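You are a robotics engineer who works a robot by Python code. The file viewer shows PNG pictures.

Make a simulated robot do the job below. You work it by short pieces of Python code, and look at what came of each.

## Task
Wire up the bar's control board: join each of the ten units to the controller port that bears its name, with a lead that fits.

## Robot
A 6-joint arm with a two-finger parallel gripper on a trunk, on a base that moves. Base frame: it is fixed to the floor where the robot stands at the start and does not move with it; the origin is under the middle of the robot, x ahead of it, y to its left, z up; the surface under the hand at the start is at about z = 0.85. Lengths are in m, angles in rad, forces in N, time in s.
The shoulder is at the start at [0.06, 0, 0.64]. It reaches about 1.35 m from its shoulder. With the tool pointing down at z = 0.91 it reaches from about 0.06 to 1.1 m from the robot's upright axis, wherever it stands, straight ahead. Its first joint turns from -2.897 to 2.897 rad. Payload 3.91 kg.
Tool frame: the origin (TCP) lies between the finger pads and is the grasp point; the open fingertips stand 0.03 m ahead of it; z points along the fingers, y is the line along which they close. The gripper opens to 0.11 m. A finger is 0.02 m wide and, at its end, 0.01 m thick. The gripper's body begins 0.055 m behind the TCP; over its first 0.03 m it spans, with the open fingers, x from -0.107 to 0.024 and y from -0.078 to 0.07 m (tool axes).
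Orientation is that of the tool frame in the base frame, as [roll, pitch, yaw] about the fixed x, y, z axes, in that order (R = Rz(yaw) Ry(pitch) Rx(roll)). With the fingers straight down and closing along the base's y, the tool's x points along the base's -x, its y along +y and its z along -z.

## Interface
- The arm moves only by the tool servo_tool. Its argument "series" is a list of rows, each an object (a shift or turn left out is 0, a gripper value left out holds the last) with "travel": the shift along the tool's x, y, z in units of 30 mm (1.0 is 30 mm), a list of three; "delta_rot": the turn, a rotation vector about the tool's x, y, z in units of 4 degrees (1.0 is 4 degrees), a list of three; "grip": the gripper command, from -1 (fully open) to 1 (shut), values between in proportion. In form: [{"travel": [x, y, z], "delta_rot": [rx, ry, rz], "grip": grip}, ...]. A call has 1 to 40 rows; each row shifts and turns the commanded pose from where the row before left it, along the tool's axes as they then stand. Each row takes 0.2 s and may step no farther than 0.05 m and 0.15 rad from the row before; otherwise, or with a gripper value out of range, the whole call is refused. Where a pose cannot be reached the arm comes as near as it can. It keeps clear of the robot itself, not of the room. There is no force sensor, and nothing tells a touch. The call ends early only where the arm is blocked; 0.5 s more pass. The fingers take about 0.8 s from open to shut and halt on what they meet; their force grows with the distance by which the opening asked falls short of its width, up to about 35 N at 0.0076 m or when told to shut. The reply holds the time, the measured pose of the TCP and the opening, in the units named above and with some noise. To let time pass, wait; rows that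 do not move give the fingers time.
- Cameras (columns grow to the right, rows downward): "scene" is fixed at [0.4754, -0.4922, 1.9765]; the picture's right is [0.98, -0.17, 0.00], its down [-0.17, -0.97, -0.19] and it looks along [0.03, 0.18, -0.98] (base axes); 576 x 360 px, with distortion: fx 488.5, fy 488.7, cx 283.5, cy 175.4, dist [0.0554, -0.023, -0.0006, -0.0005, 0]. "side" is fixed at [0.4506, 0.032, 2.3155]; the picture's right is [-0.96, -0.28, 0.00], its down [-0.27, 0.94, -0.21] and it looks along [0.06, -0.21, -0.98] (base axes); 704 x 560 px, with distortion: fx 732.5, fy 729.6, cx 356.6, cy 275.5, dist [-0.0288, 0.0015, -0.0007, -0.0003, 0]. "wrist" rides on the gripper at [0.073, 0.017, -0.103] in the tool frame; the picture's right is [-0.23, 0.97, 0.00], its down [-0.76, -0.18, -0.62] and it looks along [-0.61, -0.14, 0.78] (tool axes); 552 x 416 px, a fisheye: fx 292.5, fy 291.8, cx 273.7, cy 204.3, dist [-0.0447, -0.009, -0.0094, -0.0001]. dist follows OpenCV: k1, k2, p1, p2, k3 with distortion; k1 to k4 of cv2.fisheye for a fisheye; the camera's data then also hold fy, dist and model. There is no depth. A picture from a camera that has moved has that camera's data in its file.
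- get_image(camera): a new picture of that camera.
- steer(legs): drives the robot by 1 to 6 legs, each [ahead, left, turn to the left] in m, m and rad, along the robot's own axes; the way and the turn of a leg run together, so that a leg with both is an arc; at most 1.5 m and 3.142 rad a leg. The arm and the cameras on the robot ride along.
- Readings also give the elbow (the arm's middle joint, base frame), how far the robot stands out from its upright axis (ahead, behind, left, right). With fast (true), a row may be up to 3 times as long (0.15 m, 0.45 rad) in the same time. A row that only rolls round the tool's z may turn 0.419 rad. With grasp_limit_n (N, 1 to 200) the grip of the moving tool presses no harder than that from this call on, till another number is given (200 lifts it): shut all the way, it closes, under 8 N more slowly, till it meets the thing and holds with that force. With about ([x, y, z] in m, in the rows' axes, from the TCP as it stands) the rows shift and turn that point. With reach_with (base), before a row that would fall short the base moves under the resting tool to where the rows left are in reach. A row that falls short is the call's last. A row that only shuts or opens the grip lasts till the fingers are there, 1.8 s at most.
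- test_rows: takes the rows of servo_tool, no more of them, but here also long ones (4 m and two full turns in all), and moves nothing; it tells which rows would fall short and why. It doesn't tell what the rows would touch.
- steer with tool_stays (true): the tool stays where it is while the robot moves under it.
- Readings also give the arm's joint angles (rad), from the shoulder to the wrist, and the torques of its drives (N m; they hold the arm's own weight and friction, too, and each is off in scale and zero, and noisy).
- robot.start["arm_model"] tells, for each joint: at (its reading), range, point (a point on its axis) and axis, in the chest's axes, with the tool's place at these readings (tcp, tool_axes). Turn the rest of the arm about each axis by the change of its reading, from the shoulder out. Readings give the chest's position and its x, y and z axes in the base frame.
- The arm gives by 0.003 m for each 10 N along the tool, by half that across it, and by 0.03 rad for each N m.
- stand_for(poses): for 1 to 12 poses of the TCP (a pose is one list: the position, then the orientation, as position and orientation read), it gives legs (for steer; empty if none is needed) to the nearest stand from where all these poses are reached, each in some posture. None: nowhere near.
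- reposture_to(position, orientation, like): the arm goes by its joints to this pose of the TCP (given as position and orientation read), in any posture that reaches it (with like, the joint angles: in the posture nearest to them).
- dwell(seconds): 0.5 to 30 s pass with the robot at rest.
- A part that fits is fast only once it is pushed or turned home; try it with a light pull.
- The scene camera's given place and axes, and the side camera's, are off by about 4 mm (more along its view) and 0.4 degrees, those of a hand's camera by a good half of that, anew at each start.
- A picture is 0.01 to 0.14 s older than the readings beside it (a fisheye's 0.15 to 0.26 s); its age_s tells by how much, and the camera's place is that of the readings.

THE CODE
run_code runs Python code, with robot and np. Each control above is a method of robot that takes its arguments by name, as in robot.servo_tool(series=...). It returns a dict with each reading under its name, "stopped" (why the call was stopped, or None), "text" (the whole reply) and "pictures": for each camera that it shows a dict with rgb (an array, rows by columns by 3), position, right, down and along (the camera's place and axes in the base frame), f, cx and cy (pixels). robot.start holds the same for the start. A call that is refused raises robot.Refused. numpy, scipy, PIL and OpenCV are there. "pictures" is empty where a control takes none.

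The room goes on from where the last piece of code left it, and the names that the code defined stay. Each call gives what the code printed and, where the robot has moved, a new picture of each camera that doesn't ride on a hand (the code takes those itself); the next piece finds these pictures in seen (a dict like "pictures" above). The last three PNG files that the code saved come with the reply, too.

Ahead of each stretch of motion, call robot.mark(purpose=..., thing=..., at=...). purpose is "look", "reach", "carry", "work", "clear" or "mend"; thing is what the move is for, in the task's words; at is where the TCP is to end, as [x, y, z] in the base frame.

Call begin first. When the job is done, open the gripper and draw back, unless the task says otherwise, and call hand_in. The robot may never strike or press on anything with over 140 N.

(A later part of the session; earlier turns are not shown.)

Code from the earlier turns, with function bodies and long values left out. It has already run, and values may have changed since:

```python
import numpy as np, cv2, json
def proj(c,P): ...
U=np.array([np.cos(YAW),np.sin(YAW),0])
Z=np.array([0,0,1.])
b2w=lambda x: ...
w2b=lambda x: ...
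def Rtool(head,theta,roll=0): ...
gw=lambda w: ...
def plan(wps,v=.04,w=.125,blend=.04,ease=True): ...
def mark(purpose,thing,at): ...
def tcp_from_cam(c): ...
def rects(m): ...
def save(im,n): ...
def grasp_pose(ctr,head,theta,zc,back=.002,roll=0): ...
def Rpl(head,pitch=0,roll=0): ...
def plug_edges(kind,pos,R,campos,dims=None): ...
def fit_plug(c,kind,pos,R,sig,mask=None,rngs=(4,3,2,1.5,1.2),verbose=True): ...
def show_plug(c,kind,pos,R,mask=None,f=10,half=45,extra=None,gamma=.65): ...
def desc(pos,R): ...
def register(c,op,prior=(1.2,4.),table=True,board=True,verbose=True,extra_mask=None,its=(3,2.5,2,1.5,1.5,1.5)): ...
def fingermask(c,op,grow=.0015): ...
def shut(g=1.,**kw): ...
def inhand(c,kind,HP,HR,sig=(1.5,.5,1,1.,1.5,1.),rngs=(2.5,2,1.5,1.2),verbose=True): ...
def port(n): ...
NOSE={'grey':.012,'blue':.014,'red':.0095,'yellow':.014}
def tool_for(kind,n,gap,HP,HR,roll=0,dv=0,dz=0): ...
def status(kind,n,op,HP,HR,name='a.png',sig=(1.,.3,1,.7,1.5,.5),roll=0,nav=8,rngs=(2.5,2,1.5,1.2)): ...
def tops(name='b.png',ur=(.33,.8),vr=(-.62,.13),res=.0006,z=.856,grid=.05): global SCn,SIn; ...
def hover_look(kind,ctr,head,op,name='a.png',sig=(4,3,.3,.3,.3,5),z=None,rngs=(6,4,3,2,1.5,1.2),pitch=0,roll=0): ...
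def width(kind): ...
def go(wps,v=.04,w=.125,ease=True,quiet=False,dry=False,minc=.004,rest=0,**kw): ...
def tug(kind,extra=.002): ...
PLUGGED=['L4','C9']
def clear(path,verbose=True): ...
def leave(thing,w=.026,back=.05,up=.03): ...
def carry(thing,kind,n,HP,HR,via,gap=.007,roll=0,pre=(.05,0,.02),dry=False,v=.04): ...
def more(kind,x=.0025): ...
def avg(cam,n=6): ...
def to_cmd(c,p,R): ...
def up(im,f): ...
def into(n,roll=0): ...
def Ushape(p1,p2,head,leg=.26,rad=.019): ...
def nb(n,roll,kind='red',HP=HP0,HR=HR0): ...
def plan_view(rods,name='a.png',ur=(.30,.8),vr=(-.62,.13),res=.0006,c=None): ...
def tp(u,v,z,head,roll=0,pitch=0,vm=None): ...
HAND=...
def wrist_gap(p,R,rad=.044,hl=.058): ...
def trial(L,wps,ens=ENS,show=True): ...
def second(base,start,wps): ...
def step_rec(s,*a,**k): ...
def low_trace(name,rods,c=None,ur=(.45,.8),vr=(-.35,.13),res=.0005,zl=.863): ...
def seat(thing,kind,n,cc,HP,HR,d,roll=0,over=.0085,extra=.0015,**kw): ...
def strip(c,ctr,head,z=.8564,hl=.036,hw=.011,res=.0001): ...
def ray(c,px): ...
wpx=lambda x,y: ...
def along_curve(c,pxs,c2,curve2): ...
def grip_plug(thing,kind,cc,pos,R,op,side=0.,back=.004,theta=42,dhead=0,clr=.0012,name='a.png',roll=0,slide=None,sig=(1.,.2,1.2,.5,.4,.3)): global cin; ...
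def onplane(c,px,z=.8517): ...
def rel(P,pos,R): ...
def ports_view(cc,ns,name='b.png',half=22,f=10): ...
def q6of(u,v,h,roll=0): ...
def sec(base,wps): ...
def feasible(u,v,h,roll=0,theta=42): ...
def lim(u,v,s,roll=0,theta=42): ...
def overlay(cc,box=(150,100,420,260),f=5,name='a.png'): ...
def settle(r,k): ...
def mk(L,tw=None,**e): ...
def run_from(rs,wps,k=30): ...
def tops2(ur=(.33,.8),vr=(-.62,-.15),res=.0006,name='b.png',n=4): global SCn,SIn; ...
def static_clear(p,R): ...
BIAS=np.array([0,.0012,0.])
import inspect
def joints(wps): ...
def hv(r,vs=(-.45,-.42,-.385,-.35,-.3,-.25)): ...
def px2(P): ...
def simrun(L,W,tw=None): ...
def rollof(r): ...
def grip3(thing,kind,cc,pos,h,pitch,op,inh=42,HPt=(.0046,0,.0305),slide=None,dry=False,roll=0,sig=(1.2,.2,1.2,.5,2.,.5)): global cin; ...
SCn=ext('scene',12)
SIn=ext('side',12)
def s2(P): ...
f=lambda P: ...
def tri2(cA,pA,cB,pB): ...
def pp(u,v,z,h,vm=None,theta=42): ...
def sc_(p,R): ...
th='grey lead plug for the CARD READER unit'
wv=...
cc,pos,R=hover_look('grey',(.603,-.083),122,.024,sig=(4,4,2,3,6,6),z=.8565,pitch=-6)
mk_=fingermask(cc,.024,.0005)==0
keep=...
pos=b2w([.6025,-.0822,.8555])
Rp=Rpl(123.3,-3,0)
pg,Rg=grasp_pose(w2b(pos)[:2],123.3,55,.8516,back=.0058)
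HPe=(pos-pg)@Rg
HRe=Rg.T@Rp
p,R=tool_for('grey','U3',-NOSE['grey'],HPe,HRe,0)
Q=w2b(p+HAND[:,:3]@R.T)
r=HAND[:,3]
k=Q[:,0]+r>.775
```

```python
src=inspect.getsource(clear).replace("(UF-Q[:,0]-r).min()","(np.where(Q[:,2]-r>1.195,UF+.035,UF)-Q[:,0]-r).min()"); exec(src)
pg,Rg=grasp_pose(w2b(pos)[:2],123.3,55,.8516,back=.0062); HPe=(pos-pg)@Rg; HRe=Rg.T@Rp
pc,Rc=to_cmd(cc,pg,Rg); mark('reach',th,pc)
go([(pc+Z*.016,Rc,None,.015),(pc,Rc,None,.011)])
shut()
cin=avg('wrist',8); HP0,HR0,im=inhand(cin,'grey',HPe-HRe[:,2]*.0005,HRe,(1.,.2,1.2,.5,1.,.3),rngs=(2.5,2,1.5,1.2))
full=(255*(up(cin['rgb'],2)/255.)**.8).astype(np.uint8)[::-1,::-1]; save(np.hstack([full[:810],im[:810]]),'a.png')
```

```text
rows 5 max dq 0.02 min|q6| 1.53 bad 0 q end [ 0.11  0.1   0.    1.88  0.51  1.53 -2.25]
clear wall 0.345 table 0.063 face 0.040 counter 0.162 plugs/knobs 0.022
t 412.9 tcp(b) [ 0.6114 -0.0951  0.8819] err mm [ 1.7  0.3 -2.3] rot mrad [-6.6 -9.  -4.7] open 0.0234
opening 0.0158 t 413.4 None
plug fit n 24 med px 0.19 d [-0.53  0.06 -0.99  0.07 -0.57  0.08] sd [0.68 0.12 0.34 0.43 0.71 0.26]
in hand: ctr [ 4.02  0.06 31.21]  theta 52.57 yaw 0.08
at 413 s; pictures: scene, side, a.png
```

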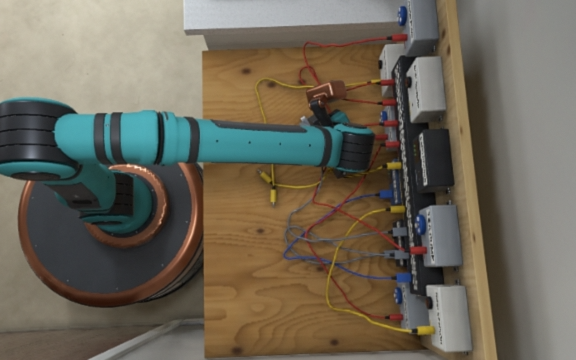

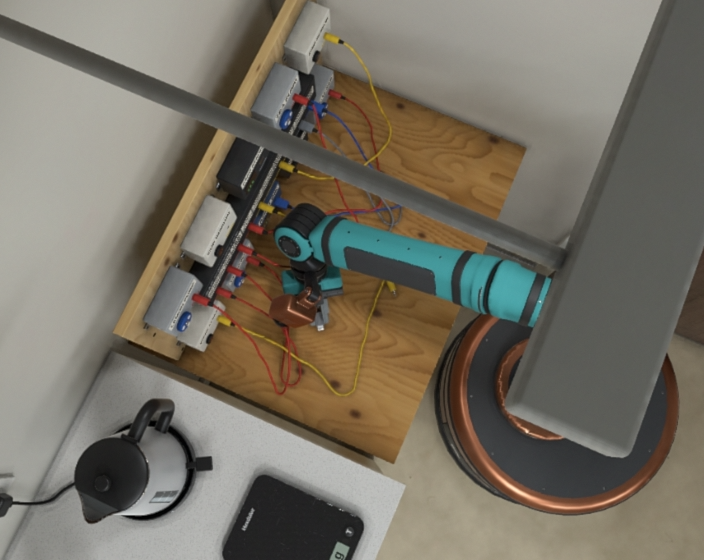

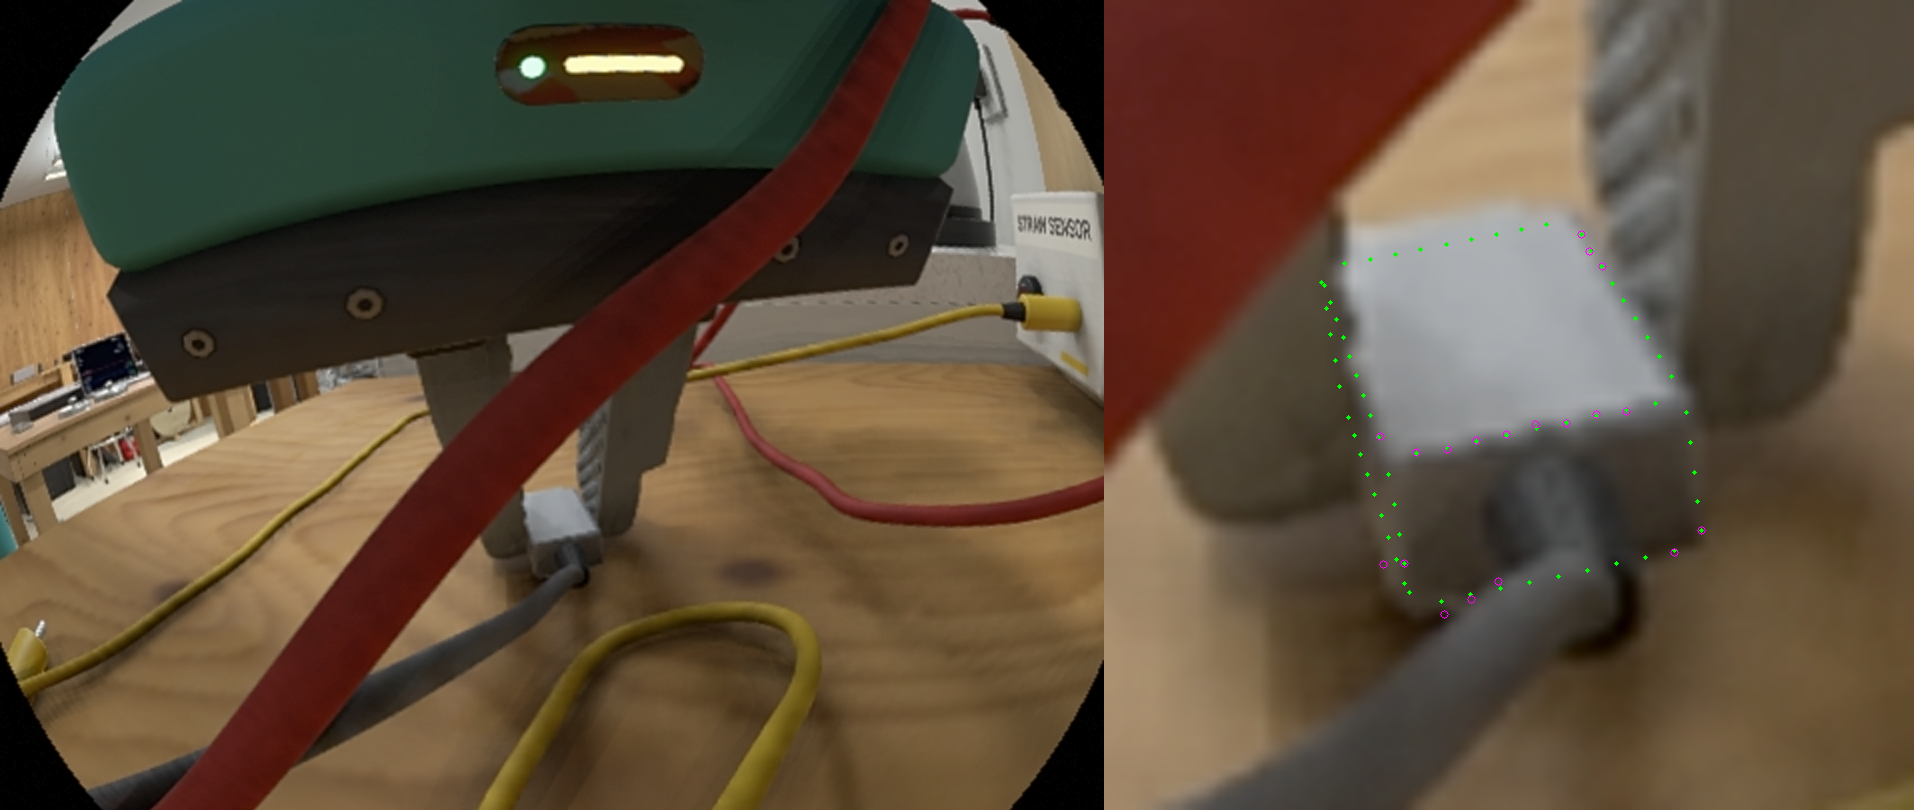

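```python
cc_hover=cc; cin_grey=cin
via=[tp(.599,-.083,.90,123,vm=.02),tp(.59,-.10,.97,112,vm=.03),tp(.60,-.17,1.05,60),tp(.64,-.24,1.115,14)]
carry(th,'grey','U3',HP0,HR0,via,gap=.008,roll=0,v=.035,pre=(.045,.003,.008))
cc,HP,HR,d=status('grey','U3',width('grey'),HP0,HR0,sig=(.7,.2,.7,.4,1.5,.3),rngs=(1.5,1.2,1.0))
tops('b.png',(.42,.83),(-.45,.10),.0006)
```

```text
rows 27 max dq 0.16 min|q6| 0.97 bad 0 q end [ 0.24 -0.05  0.    1.57  0.07  0.97 -0.12]
clear wall 0.246 table 0.064 face 0.040 counter 0.164 plugs/knobs 0.023
t 418.9 tcp(b) [ 0.7321 -0.2647  1.1442] err mm [-1.1  1.2 -1.6] rot mrad [-0.9 -7.8  1. ] open 0.0158
reg edges 322 med 0.096  dp [-0.32  0.22 -2.47] dr [ 0.8 -8.6 -1.5] sd [0.21 0.15 0.17 0.32 1.18 0.52]
plug fit n 23 med px 0.21 d [-0.    0.45  0.24 -0.   -2.48 -0.19] sd [0.62 0.09 0.28 0.39 0.33 0.28]
in hand: ctr [ 3.87  0.51 31.02]  theta 55.05 yaw -0.11
tip - port mm [-8.75  1.88 -1.12] | uvz [ 0.7483 -0.2628  1.116 ] head -0.1 pitch 3.4 roll -0.1
cam-implied - cmd [-1.12  2.7  -3.08] [ -1.6 -15.5   1.2] cam in measured tool [ 0.0746  0.0184 -0.1013]
at 419 s; pictures: scene, side, a.png, b.png
```

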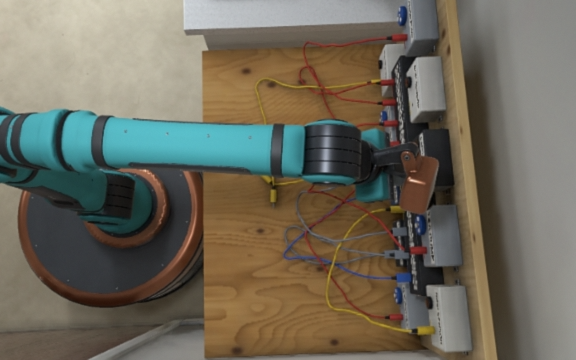

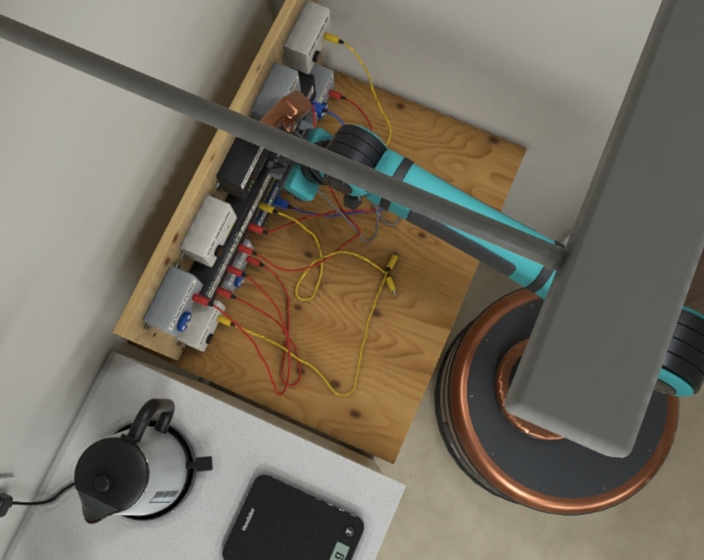

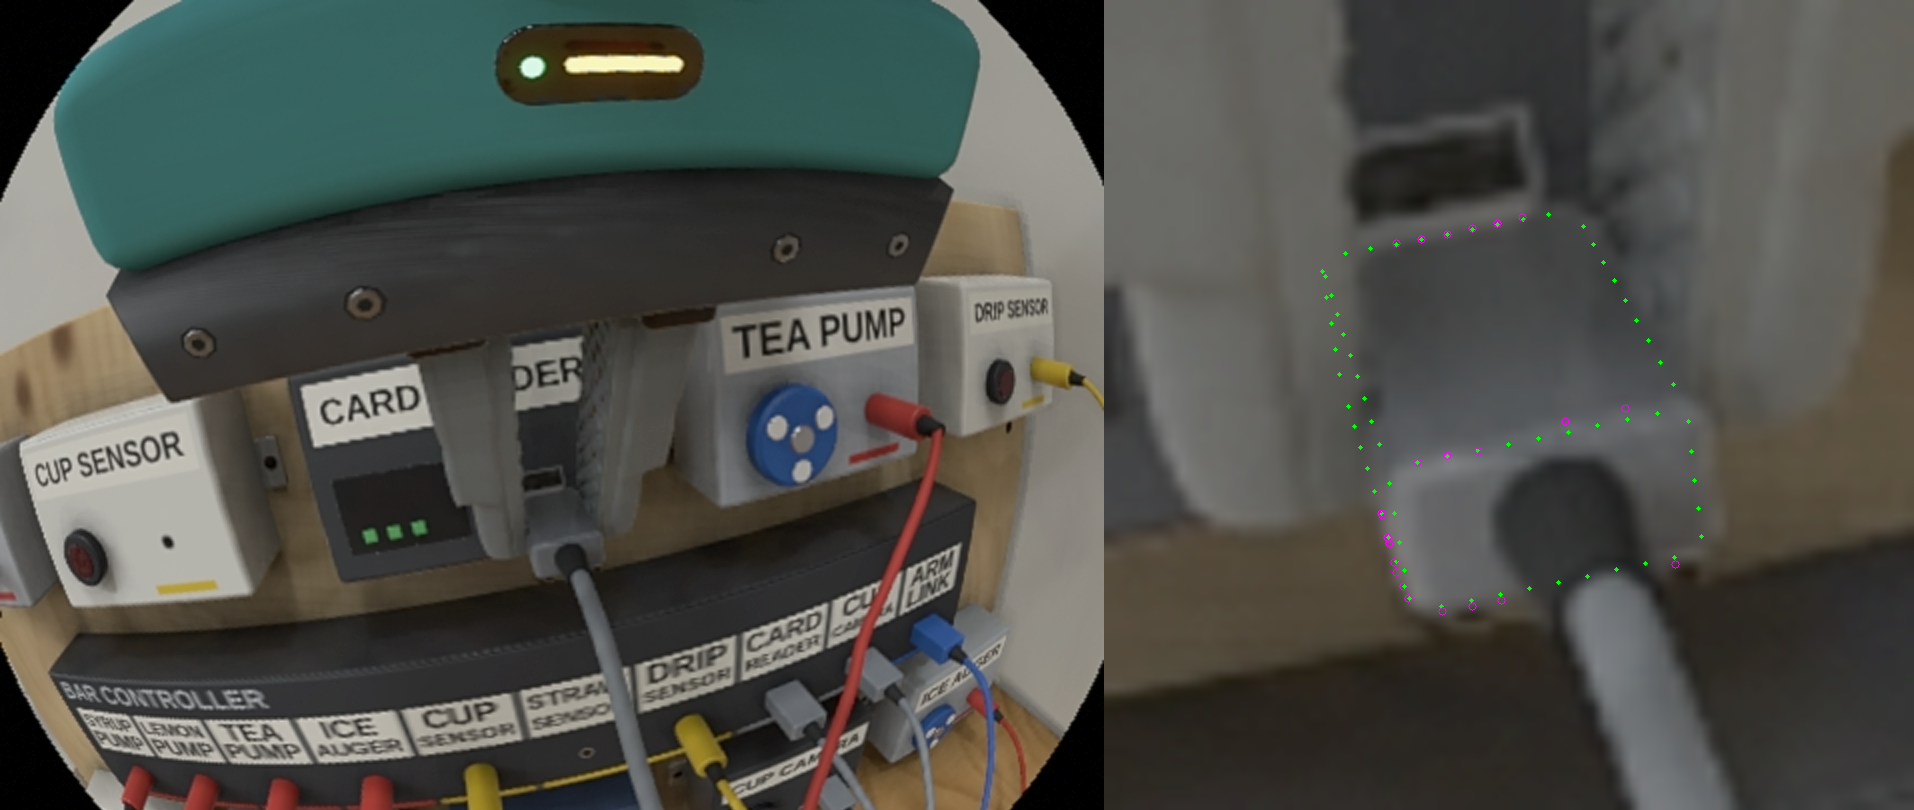

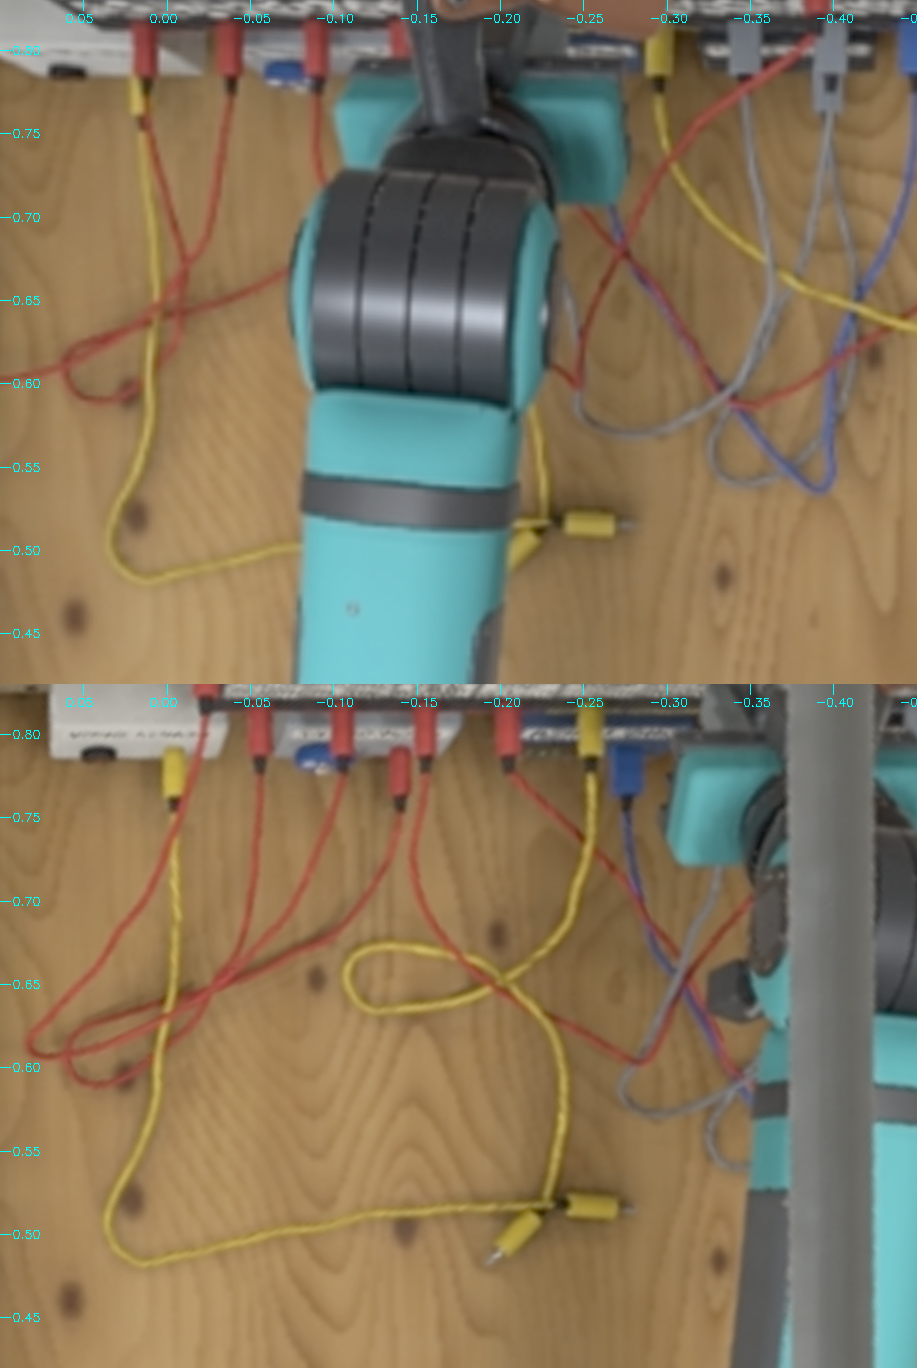

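```python
c=avg('wrist',16); cc=register(c,.016,prior=(1.5,5),table=False); pt,Rt=tcp_from_cam(cc)
def draw_box(I,cam,pos,R,x0,x1,hw,hh,col,f,o):
    P=np.array([[x,y,z] for x in(x0,x1) for y in(-hw,hw) for z in(-hh,hh)]); q=(proj(cam,pos+P@R.T)-o+.5)*f-.5
    for a,b_ in((0,1),(0,2),(1,3),(2,3),(4,5),(4,6),(5,7),(6,7),(0,4),(1,5),(2,6),(3,7)): cv2.line(I,tuple(np.round(q[a]).astype(int)),tuple(np.round(q[b_]).astype(int)),col,1)
posw=pt+Rt@HP; Rw=Rt@HR; ctr=proj(cc,posw[None])[0]; o=np.round(ctr-[36,36]).astype(int); f_=12
crop=c['rgb'][o[1]:o[1]+76,o[0]:o[0]+72].astype(float); crop=np.clip((crop-25)/(150-25),0,1)**.9*255
I0=cv2.resize(crop.astype(np.uint8),None,fx=f_,fy=f_,interpolation=cv2.INTER_CUBIC); I=I0.copy()
draw_box(I,cc,posw,Rw,-.014,.014,.008,.0045,(0,255,0),f_,o); draw_box(I,cc,posw,Rw,.014,.025,.006,.00225,(255,0,255),f_,o)
draw_box(I,cc,b2w(port('U3')),Rpl(0),0,0,.0065,.0028,(0,255,255),f_,o)
save(np.hstack([I0[::-1,::-1],I[::-1,::-1]]),'a.png')
```

```text
reg edges 325 med 0.096  dp [-0.32  0.21 -2.47] dr [ 0.8 -8.6 -1.5] sd [0.21 0.15 0.17 0.33 1.17 0.52]
at 419 s; pictures: a.png
```

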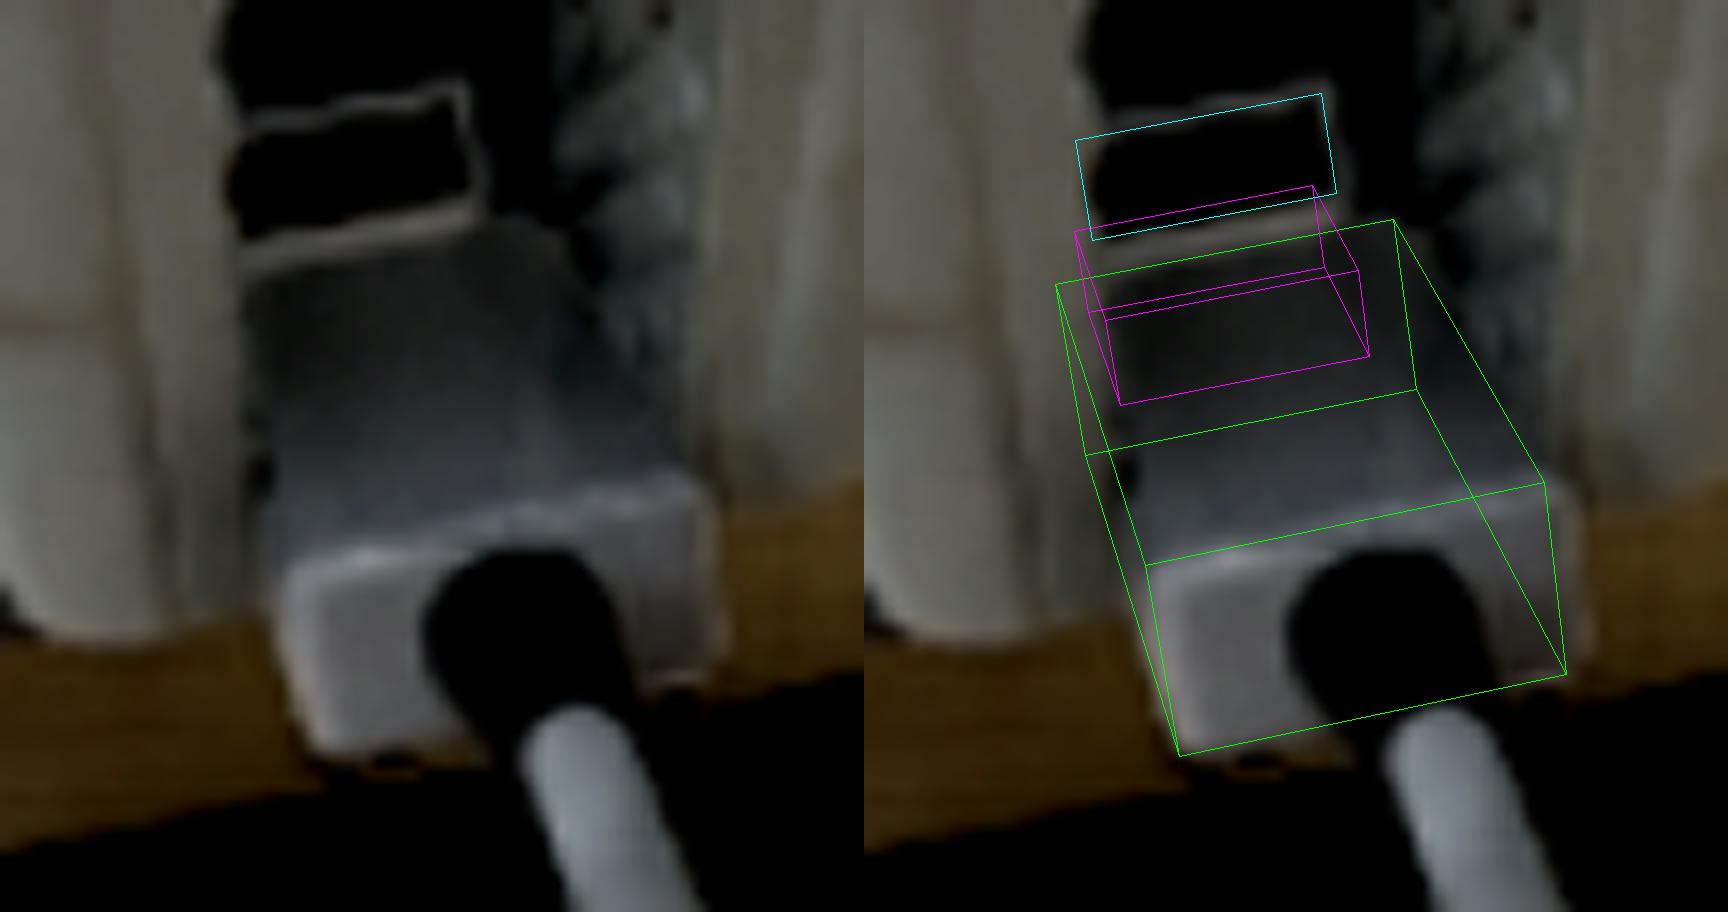

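```python
HP=HP.copy(); HP[1]=.00015
ok=seat(th,'grey','U3',cc,HP,HR,d,roll=0,over=.009,gap=.0045,gain=.95); print(ok)
```

```text
reg edges 273 med 0.117  dp [-1.45 -1.07 -2.93] dr [ 1.4 -6.  -2.2] sd [0.13 0.12 0.1  0.33 0.77 0.47]
plug fit n 18 med px 0.43 d [-0.06  0.25 -0.27  0.16 -0.14 -0.12] sd [0.36 0.11 0.27 0.38 0.68 0.28]
in hand: ctr [ 4.08  0.4  31.2 ]  theta 55.19 yaw -0.23
tip - port mm [13.44  0.63 -1.22] | uvz [ 0.7704 -0.264   1.1179] head -0.2 pitch -1.2 roll -0.1
cam-implied - cmd [-6.96  3.24 -3.  ] [-6.   7.8 -0.4] cam in measured tool [ 0.0754  0.018  -0.1001]
body front to face mm -2.4  lag mm 5.8 force [17.1 -0.   6.5]
not yet proven home
False
at 421 s; pictures: scene, side, a.png
```

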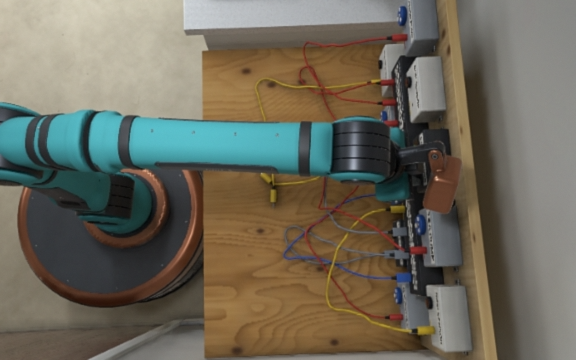

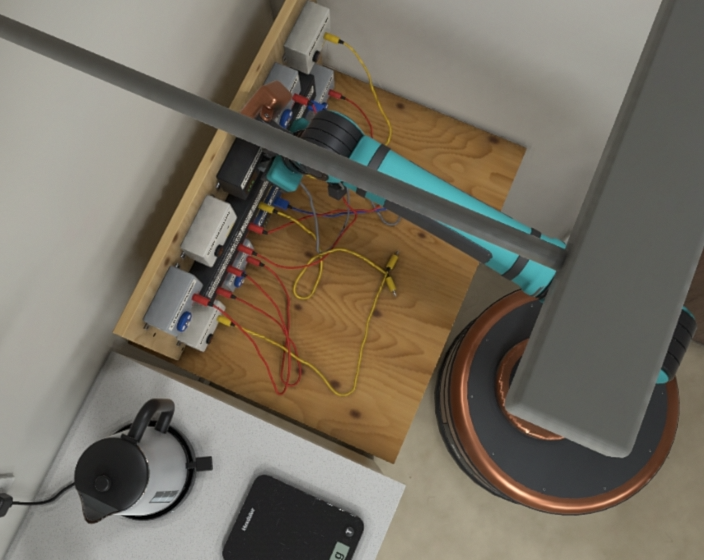

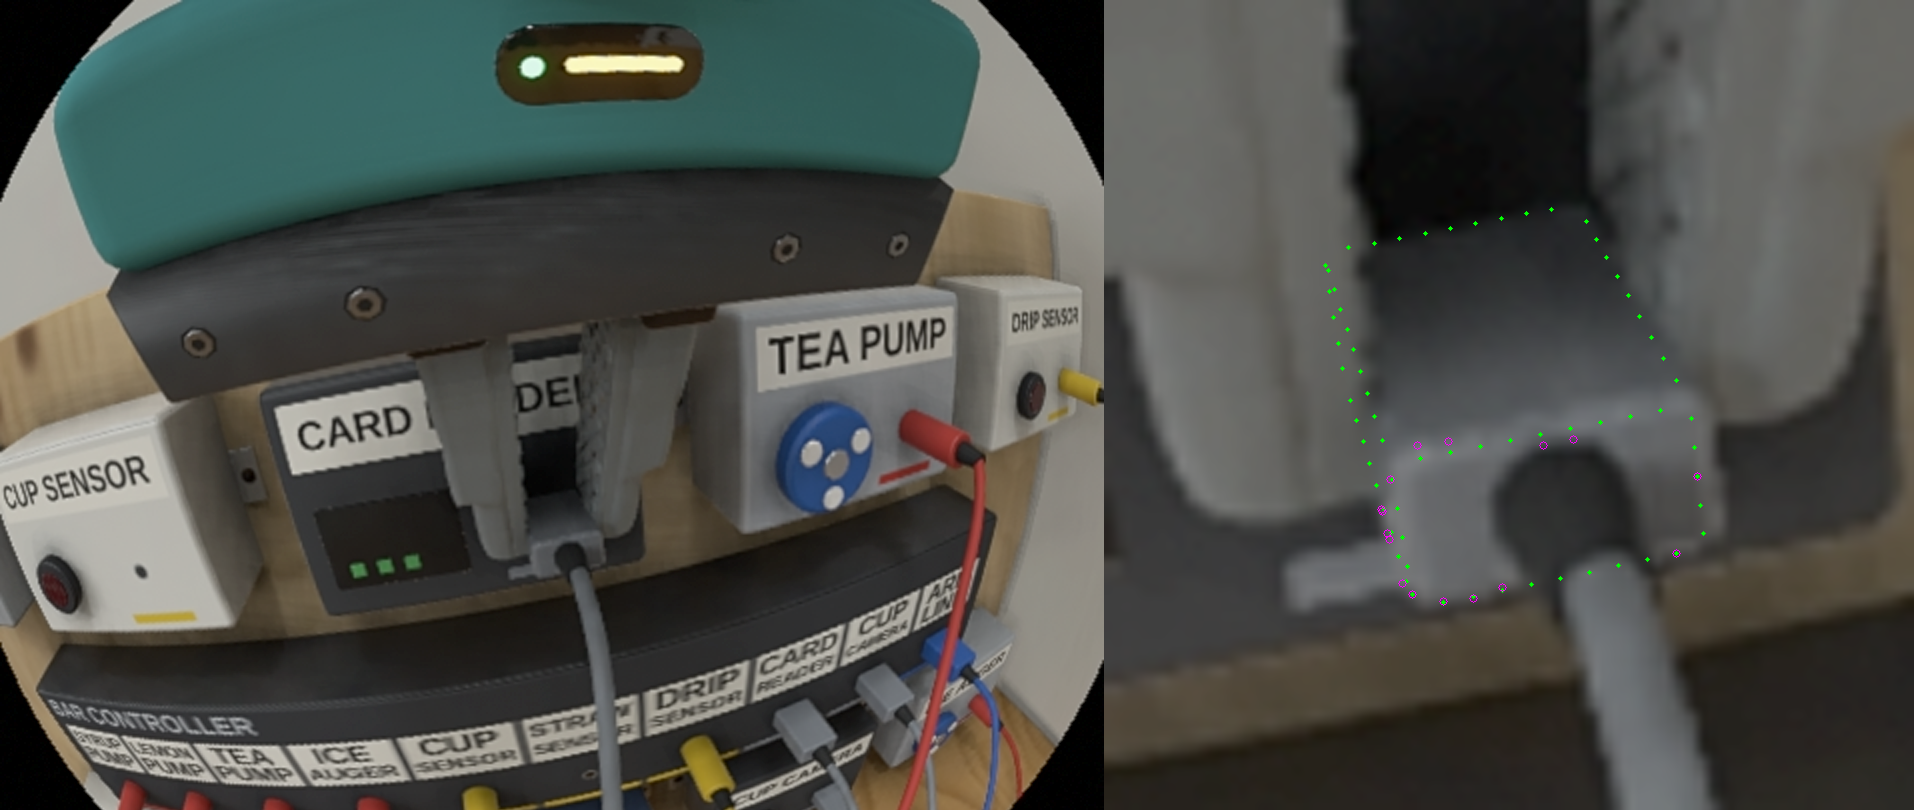

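```python
adv=more('grey',.002); print(adv)
```

```text
advanced mm 0.3 lag 7.5 force [21.7 -0.3  7.1]
0.00029257980163499564
at 422 s; pictures: scene, side
```

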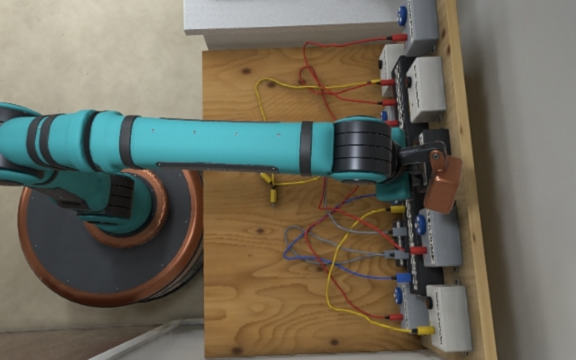

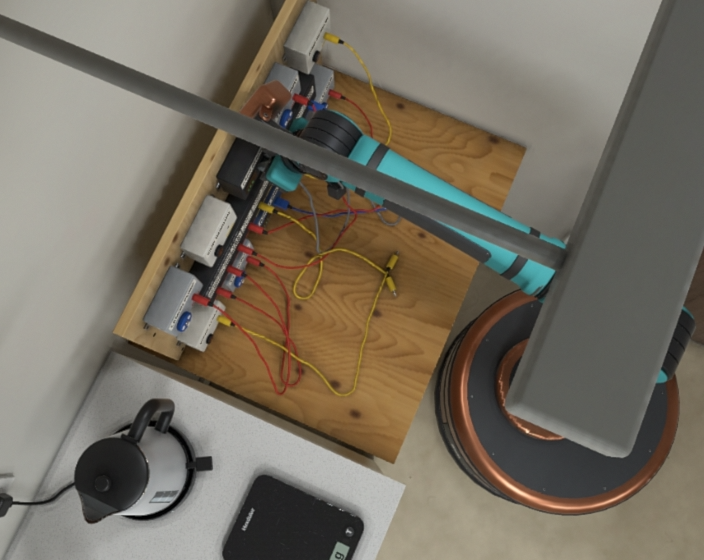

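```python
_=tug('grey',.0015); PLUGGED.append('U3')
leave(th,.024)
th='yellow lead plug for the STRAW SENSOR controller port'
p,R=grasp_pose((.515,-.255),-92,42,.851+.036,back=.004)
wv=[(b2w([.56,-.24,1.15]),Rtool(-25,48),None),(b2w([.51,-.235,1.02]),Rtool(-80,42),gw(.021)),(p+Z*.03,R,None),(p,R,None,.025)]
mark('reach',th,p-Z*.036); go(wv,rest=2)
cc,pos,R=hover_look('yellow',(.515,-.255),-92,.021,sig=(4,4,.3,.3,.3,6))
tops('b.png',(.42,.83),(-.45,.10),.0006)
```

```text
light pull: hand came back 0.6 mm force [-1.8 -1.1  0.9]
opening 0.0236 t 424.2 None
rows 19 max dq 0.20 min|q6| 1.00 bad 0 q end [-0.12 -0.13  0.    2.12 -0.79  1.49  2.07]
clear wall 0.247 table 0.065 face 0.069 counter 0.151 plugs/knobs 0.127
t 429.3 tcp(b) [ 0.5173 -0.2361  0.9108] err mm [ 1.6 -0.7 -3.7] rot mrad [-10.6  -9.3   1.9] open 0.0213
reg wood 11508 ncc 0.45  dp [ 1.2  -0.7  -0.27] dr [-5.6 -1.   3.9] sd [0.35 0.19 0.17 0.7  0.62 1.29]
cam-implied - cmd [ 1.29 -0.45 -3.18] [-17.9  -9.3   5.5] cam in measured tool [ 0.0735  0.0161 -0.1031]
plug fit n 39 med px 0.34 d [ 1.2   0.75 -0.16  0.    0.28 -0.34] sd [0.67 0.1  0.27 0.3  0.23 0.35]
uvz [ 0.5157 -0.2562  0.856 ] head -92.3 pitch -0.3 roll 0.0
at 429 s; pictures: scene, side, a.png, b.png
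```

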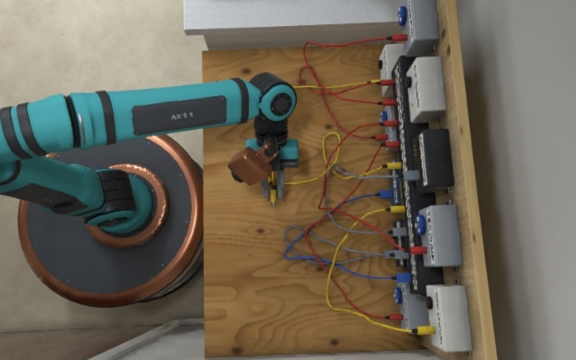

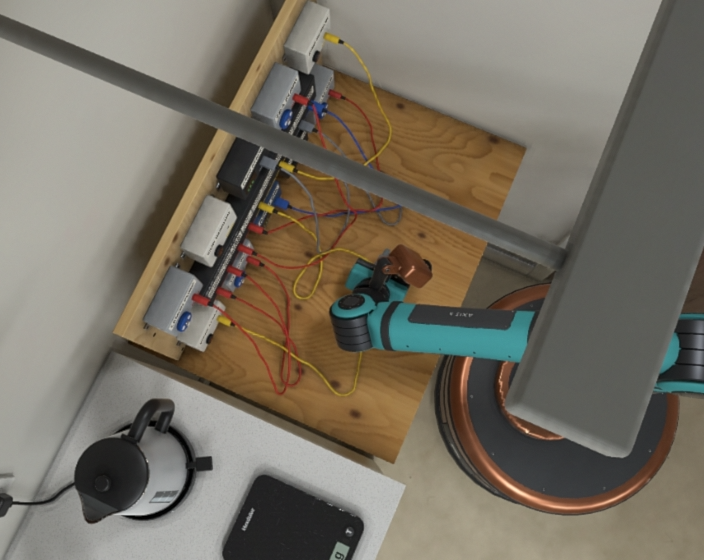

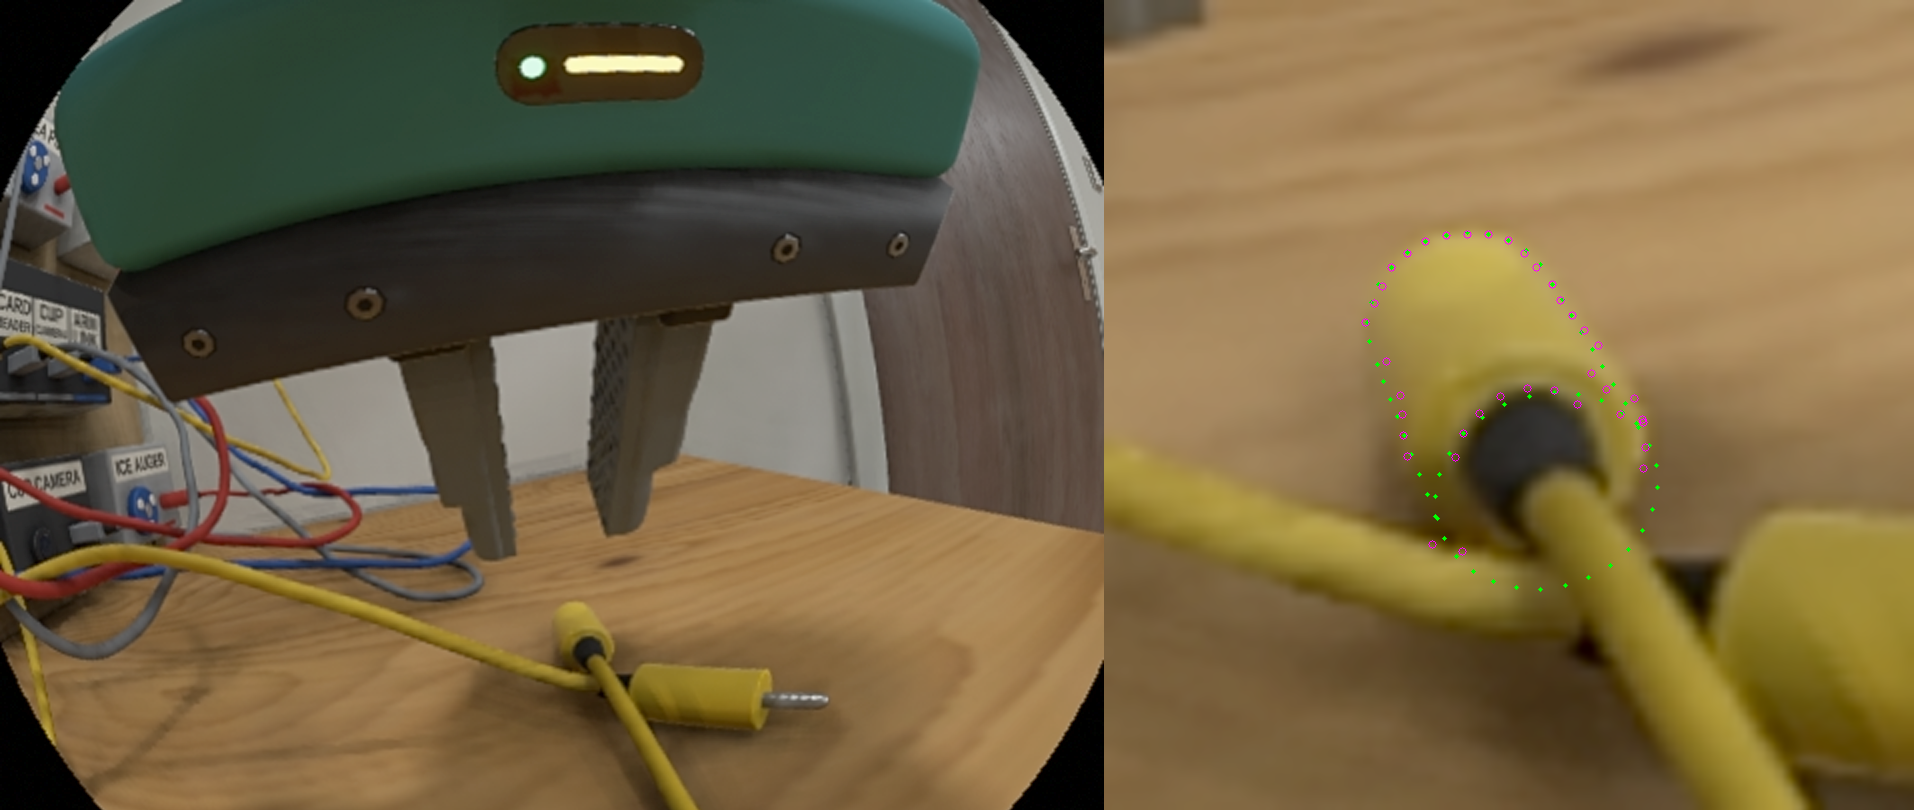

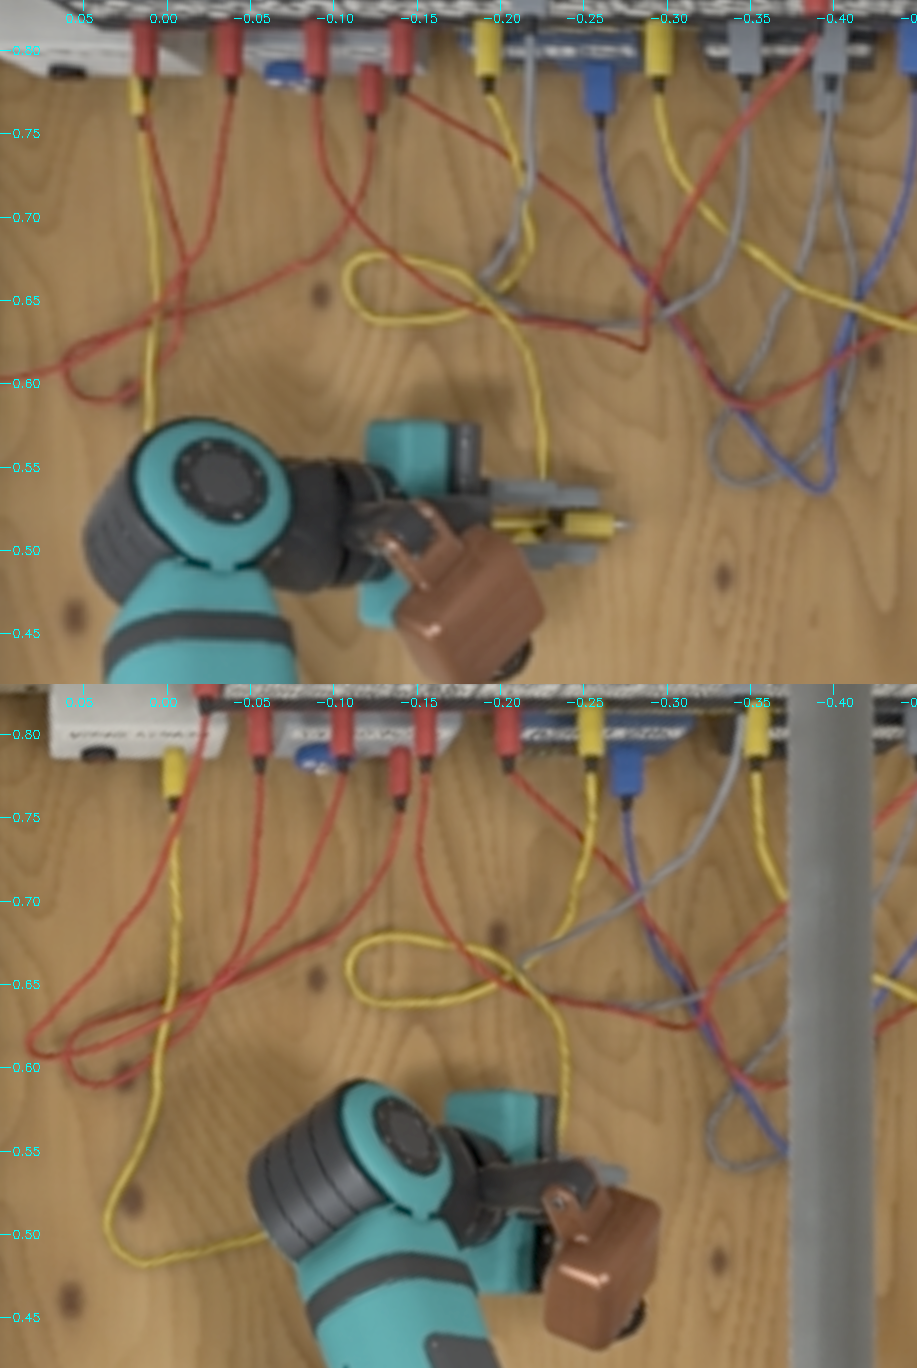

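```python
mk_=fingermask(cc,.021,.0005)==0
for p0 in (-7,-10):
    pos,R=fit_plug(cc,'yellow',b2w([.5157,-.255,.8583]),Rpl(-92.3,p0,0),(2,2,1,.3,3,2.5),mk_,(2,1.5,1.2)); print(desc(pos,R))
save(show_plug(cc,'yellow',pos,R,mk_,f=9,half=45),'a.png')
def s6(P,dy=0): P=np.array(P,float); return np.c_[.83-(P[:,1]-dy)*.0006,.10-P[:,0]*.0006]
def tri_top(PA,PB):
    A=b2w(np.c_[PA,np.full(len(PA),.856)]); Bp=np.array(PB); Bp=np.vstack([Bp[i]*(1-t)+Bp[i+1]*t for i in range(len(Bp)-1) for t in np.arange(0,1,.02)]); out=[]
    oa,ob=SCn['position'],SIn['position']
    for a in A:
        zs=np.arange(.85,1.14,.001); P=oa+(a-oa)*((zs-oa[2])/(a[2]-oa[2]))[:,None]; Q=w2b(ob+(P-ob)*((.856-ob[2])/(P[:,2]-ob[2]))[:,None])[:,:2]
        e=np.linalg.norm(Q[:,None]-Bp[None],axis=2).min(1); out.append([*w2b(P[e.argmin()]),e.min()])
    return np.array(out)
GY=tri_top(s6([(530,50),(530,110),(529,170),(520,205),(512,245),(495,268),(485,282)]),s6([(742,715),(733,760),(715,810),(692,852),(650,880),(600,912),(550,942),(520,965)],685))
print(GY.round(3))
DY=tri_top(s6([(790,60),(745,105),(705,170),(675,230),(652,285),(645,340)]),s6([(915,785),(875,828),(790,900),(750,935),(718,975),(700,1020)],685)); print(DY.round(3))
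```

```text
plug fit n 42 med px 0.19 d [-0.18  0.49 -0.62  0.   -1.33 -1.18] sd [0.94 0.11 0.28 0.3  0.31 0.31]
uvz [ 0.5162 -0.2548  0.8577] head -93.5 pitch -5.7 roll -0.1
plug fit n 38 med px 0.19 d [ 0.94  0.51  0.12  0.    0.17 -1.53] sd [1.32 0.14 0.26 0.3  0.44 0.27]
uvz [ 0.5162 -0.256   0.8583] head -93.9 pitch -10.2 roll -0.3
[[ 0.739 -0.265  1.117  0.   ]
 [ 0.715 -0.262  1.101  0.   ]
 [ 0.691 -0.257  1.073  0.   ]
 [ 0.681 -0.245  1.03   0.   ]
 [ 0.671 -0.226  0.952  0.   ]
 [ 0.661 -0.21   0.923  0.   ]
 [ 0.655 -0.202  0.91   0.   ]]
[[ 0.753 -0.382  1.035  0.027]
 [ 0.72  -0.363  1.088  0.002]
 [ 0.693 -0.341  1.064  0.   ]
 [ 0.671 -0.321  1.011  0.   ]
 [ 0.647 -0.304  0.968  0.   ]
 [ 0.62  -0.297  0.939  0.   ]]
at 429 s; pictures: a.png
```

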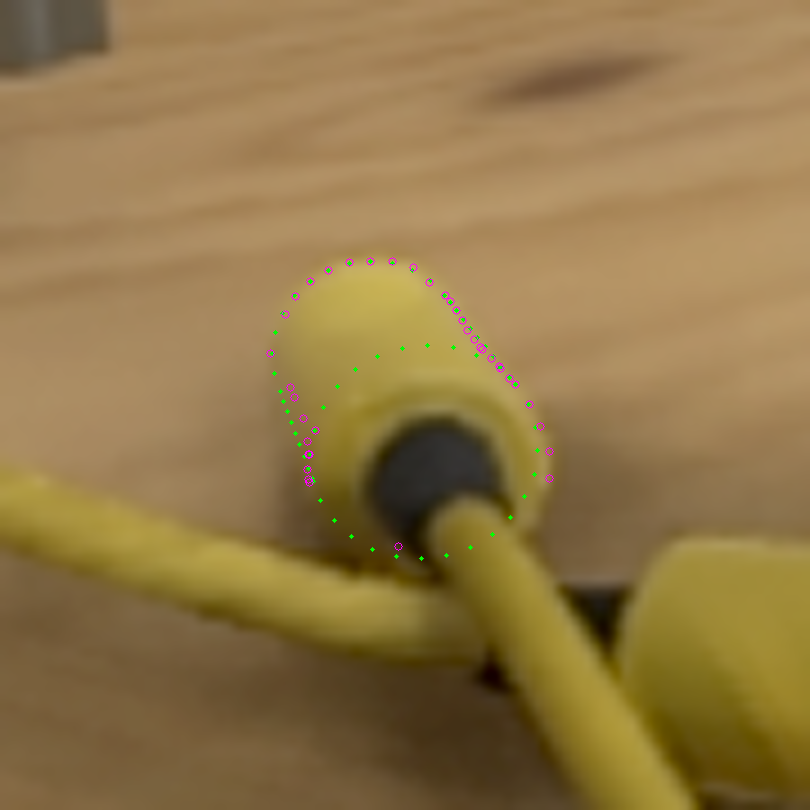

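```python
HP0,HR0=grip3(th,'yellow',cc,b2w([.516,-.2548,.8577]),-93,-5.7,.021,HPt=(.0044,0,.030))
via=[tp(.515,-.25,.90,-90,0,-5,vm=.025),tp(.52,-.21,1.0,-55,-10),tp(.59,-.165,1.06,-10,-38),tp(.675,-.175,1.05,0,-47,vm=.035),tp(.715,-.215,1.032,0,-47,vm=.02)]
p1,R1=tool_for('yellow','C6',.007,HP0,HR0,-47); p1=p1-b2w(BIAS)
WV=via+[(p1+b2w([-.016,.008,.011]),R1,None,.015),(p1,R1,None,.01)]
go(WV,rest=2,dry=True,v=.035)
Gs=np.vstack([GY[i,:3]*(1-t)+GY[i+1,:3]*t for i in range(len(GY)-1) for t in np.arange(0,1,.2)])
for p_,R_,_ in plan(WV,.035)[12:]:
    Q=w2b(p_+HAND[:,:3]@R_.T); e=np.linalg.norm(Q[:,None]-Gs[None],axis=2)-HAND[:,3,None]; j=np.unravel_index(e.argmin(),e.shape)
    print(w2b(p_+R_@HP0).round(3),'grey lead gap %.3f'%e.min(),Gs[j[1]].round(2),HAND[j[0],:3].round(2),sc_(p_,R_)[0])
```

```text
corner z 0.8539 tool down 47.7
opening 0.0115 t 431.2 None
plug fit n 16 med px 0.37 d [-0.75 -0.09 -1.19 -0.01 -2.05  0.39] sd [1.02 0.15 0.24 0.5  0.54 0.44]
in hand: ctr [ 5.79 -0.09 30.24]  theta 44.05 yaw 0.39
rows 29 max dq 0.11 min|q6| 0.70 bad 0 q end [ 0.01 -0.07  0.    1.96 -1.18  0.7   0.51]
clear wall 0.335 table 0.053 face 0.036 counter 0.143 plugs/knobs 0.032
every row is in reach
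[ 0.57  -0.179  1.043] grey lead gap 0.186 [ 0.69 -0.26  1.07] [-0.07 -0.06 -0.06] face 0.196 fixed 0.191 at
[ 0.58  -0.172  1.051] grey lead gap 0.188 [ 0.69 -0.26  1.07] [-0.07 -0.06 -0.06] face 0.190 fixed 0.183 at
[ 0.594 -0.168  1.057] grey lead gap 0.188 [ 0.69 -0.26  1.07] [-0.07 -0.06 -0.06] face 0.179 fixed 0.169 at
[ 0.622 -0.169  1.056] grey lead gap 0.172 [ 0.69 -0.26  1.07] [-0.02 -0.06 -0.06] face 0.154 fixed 0.146 at
[ 0.657 -0.174  1.052] grey lead gap 0.145 [ 0.69 -0.26  1.07] [ 0.02 -0.06 -0.06] face 0.124 fixed 0.118 at
[ 0.681 -0.182  1.047] grey lead gap 0.120 [ 0.69 -0.26  1.07] [ 0.02 -0.06 -0.06] face 0.102 fixed 0.103 at
[ 0.695 -0.195  1.041] grey lead gap 0.100 [ 0.69 -0.26  1.07] [ 0.02 -0.06 -0.06] face 0.088 fixed 0.087 at
[ 0.708 -0.209  1.035] grey lead gap 0.081 [ 0.69 -0.26  1.07] [ 0.02 -0.06 -0.06] face 0.075 fixed 0.073 at
[ 0.717 -0.222  1.028] grey lead gap 0.065 [ 0.69 -0.26  1.07] [ 0.02 -0.06 -0.06] face 0.066 fixed 0.064 at
[ 0.722 -0.234  1.021] grey lead gap 0.052 [ 0.69 -0.26  1.07] [ 0.02 -0.06 -0.06] face 0.061 fixed 0.061 at
[ 0.727 -0.246  1.013] grey lead gap 0.042 [ 0.69 -0.25  1.06] [ 0.02 -0.04 -0.06] face 0.057 fixed 0.061 at
[ 0.732 -0.256  1.006] grey lead gap 0.031 [ 0.69 -0.25  1.05] [ 0.02 -0.03 -0.06] face 0.051 fixed 0.049 at
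[ 0.739 -0.262  1.001] grey lead gap 0.022 [ 0.69 -0.25  1.05] [ 0.02 -0.03 -0.06] face 0.044 fixed 0.040 at
[ 0.745 -0.265  0.997] grey lead gap 0.014 [ 0.68 -0.25  1.04] [ 0.02 -0.01 -0.06] face 0.038 fixed 0.034 at
[ 0.747 -0.266  0.995] grey lead gap 0.011 [ 0.68 -0.24  1.03] [ 0.02 -0.01 -0.06] face 0.036 fixed 0.032 at
at 432 s; pictures: scene, side, a.png
```

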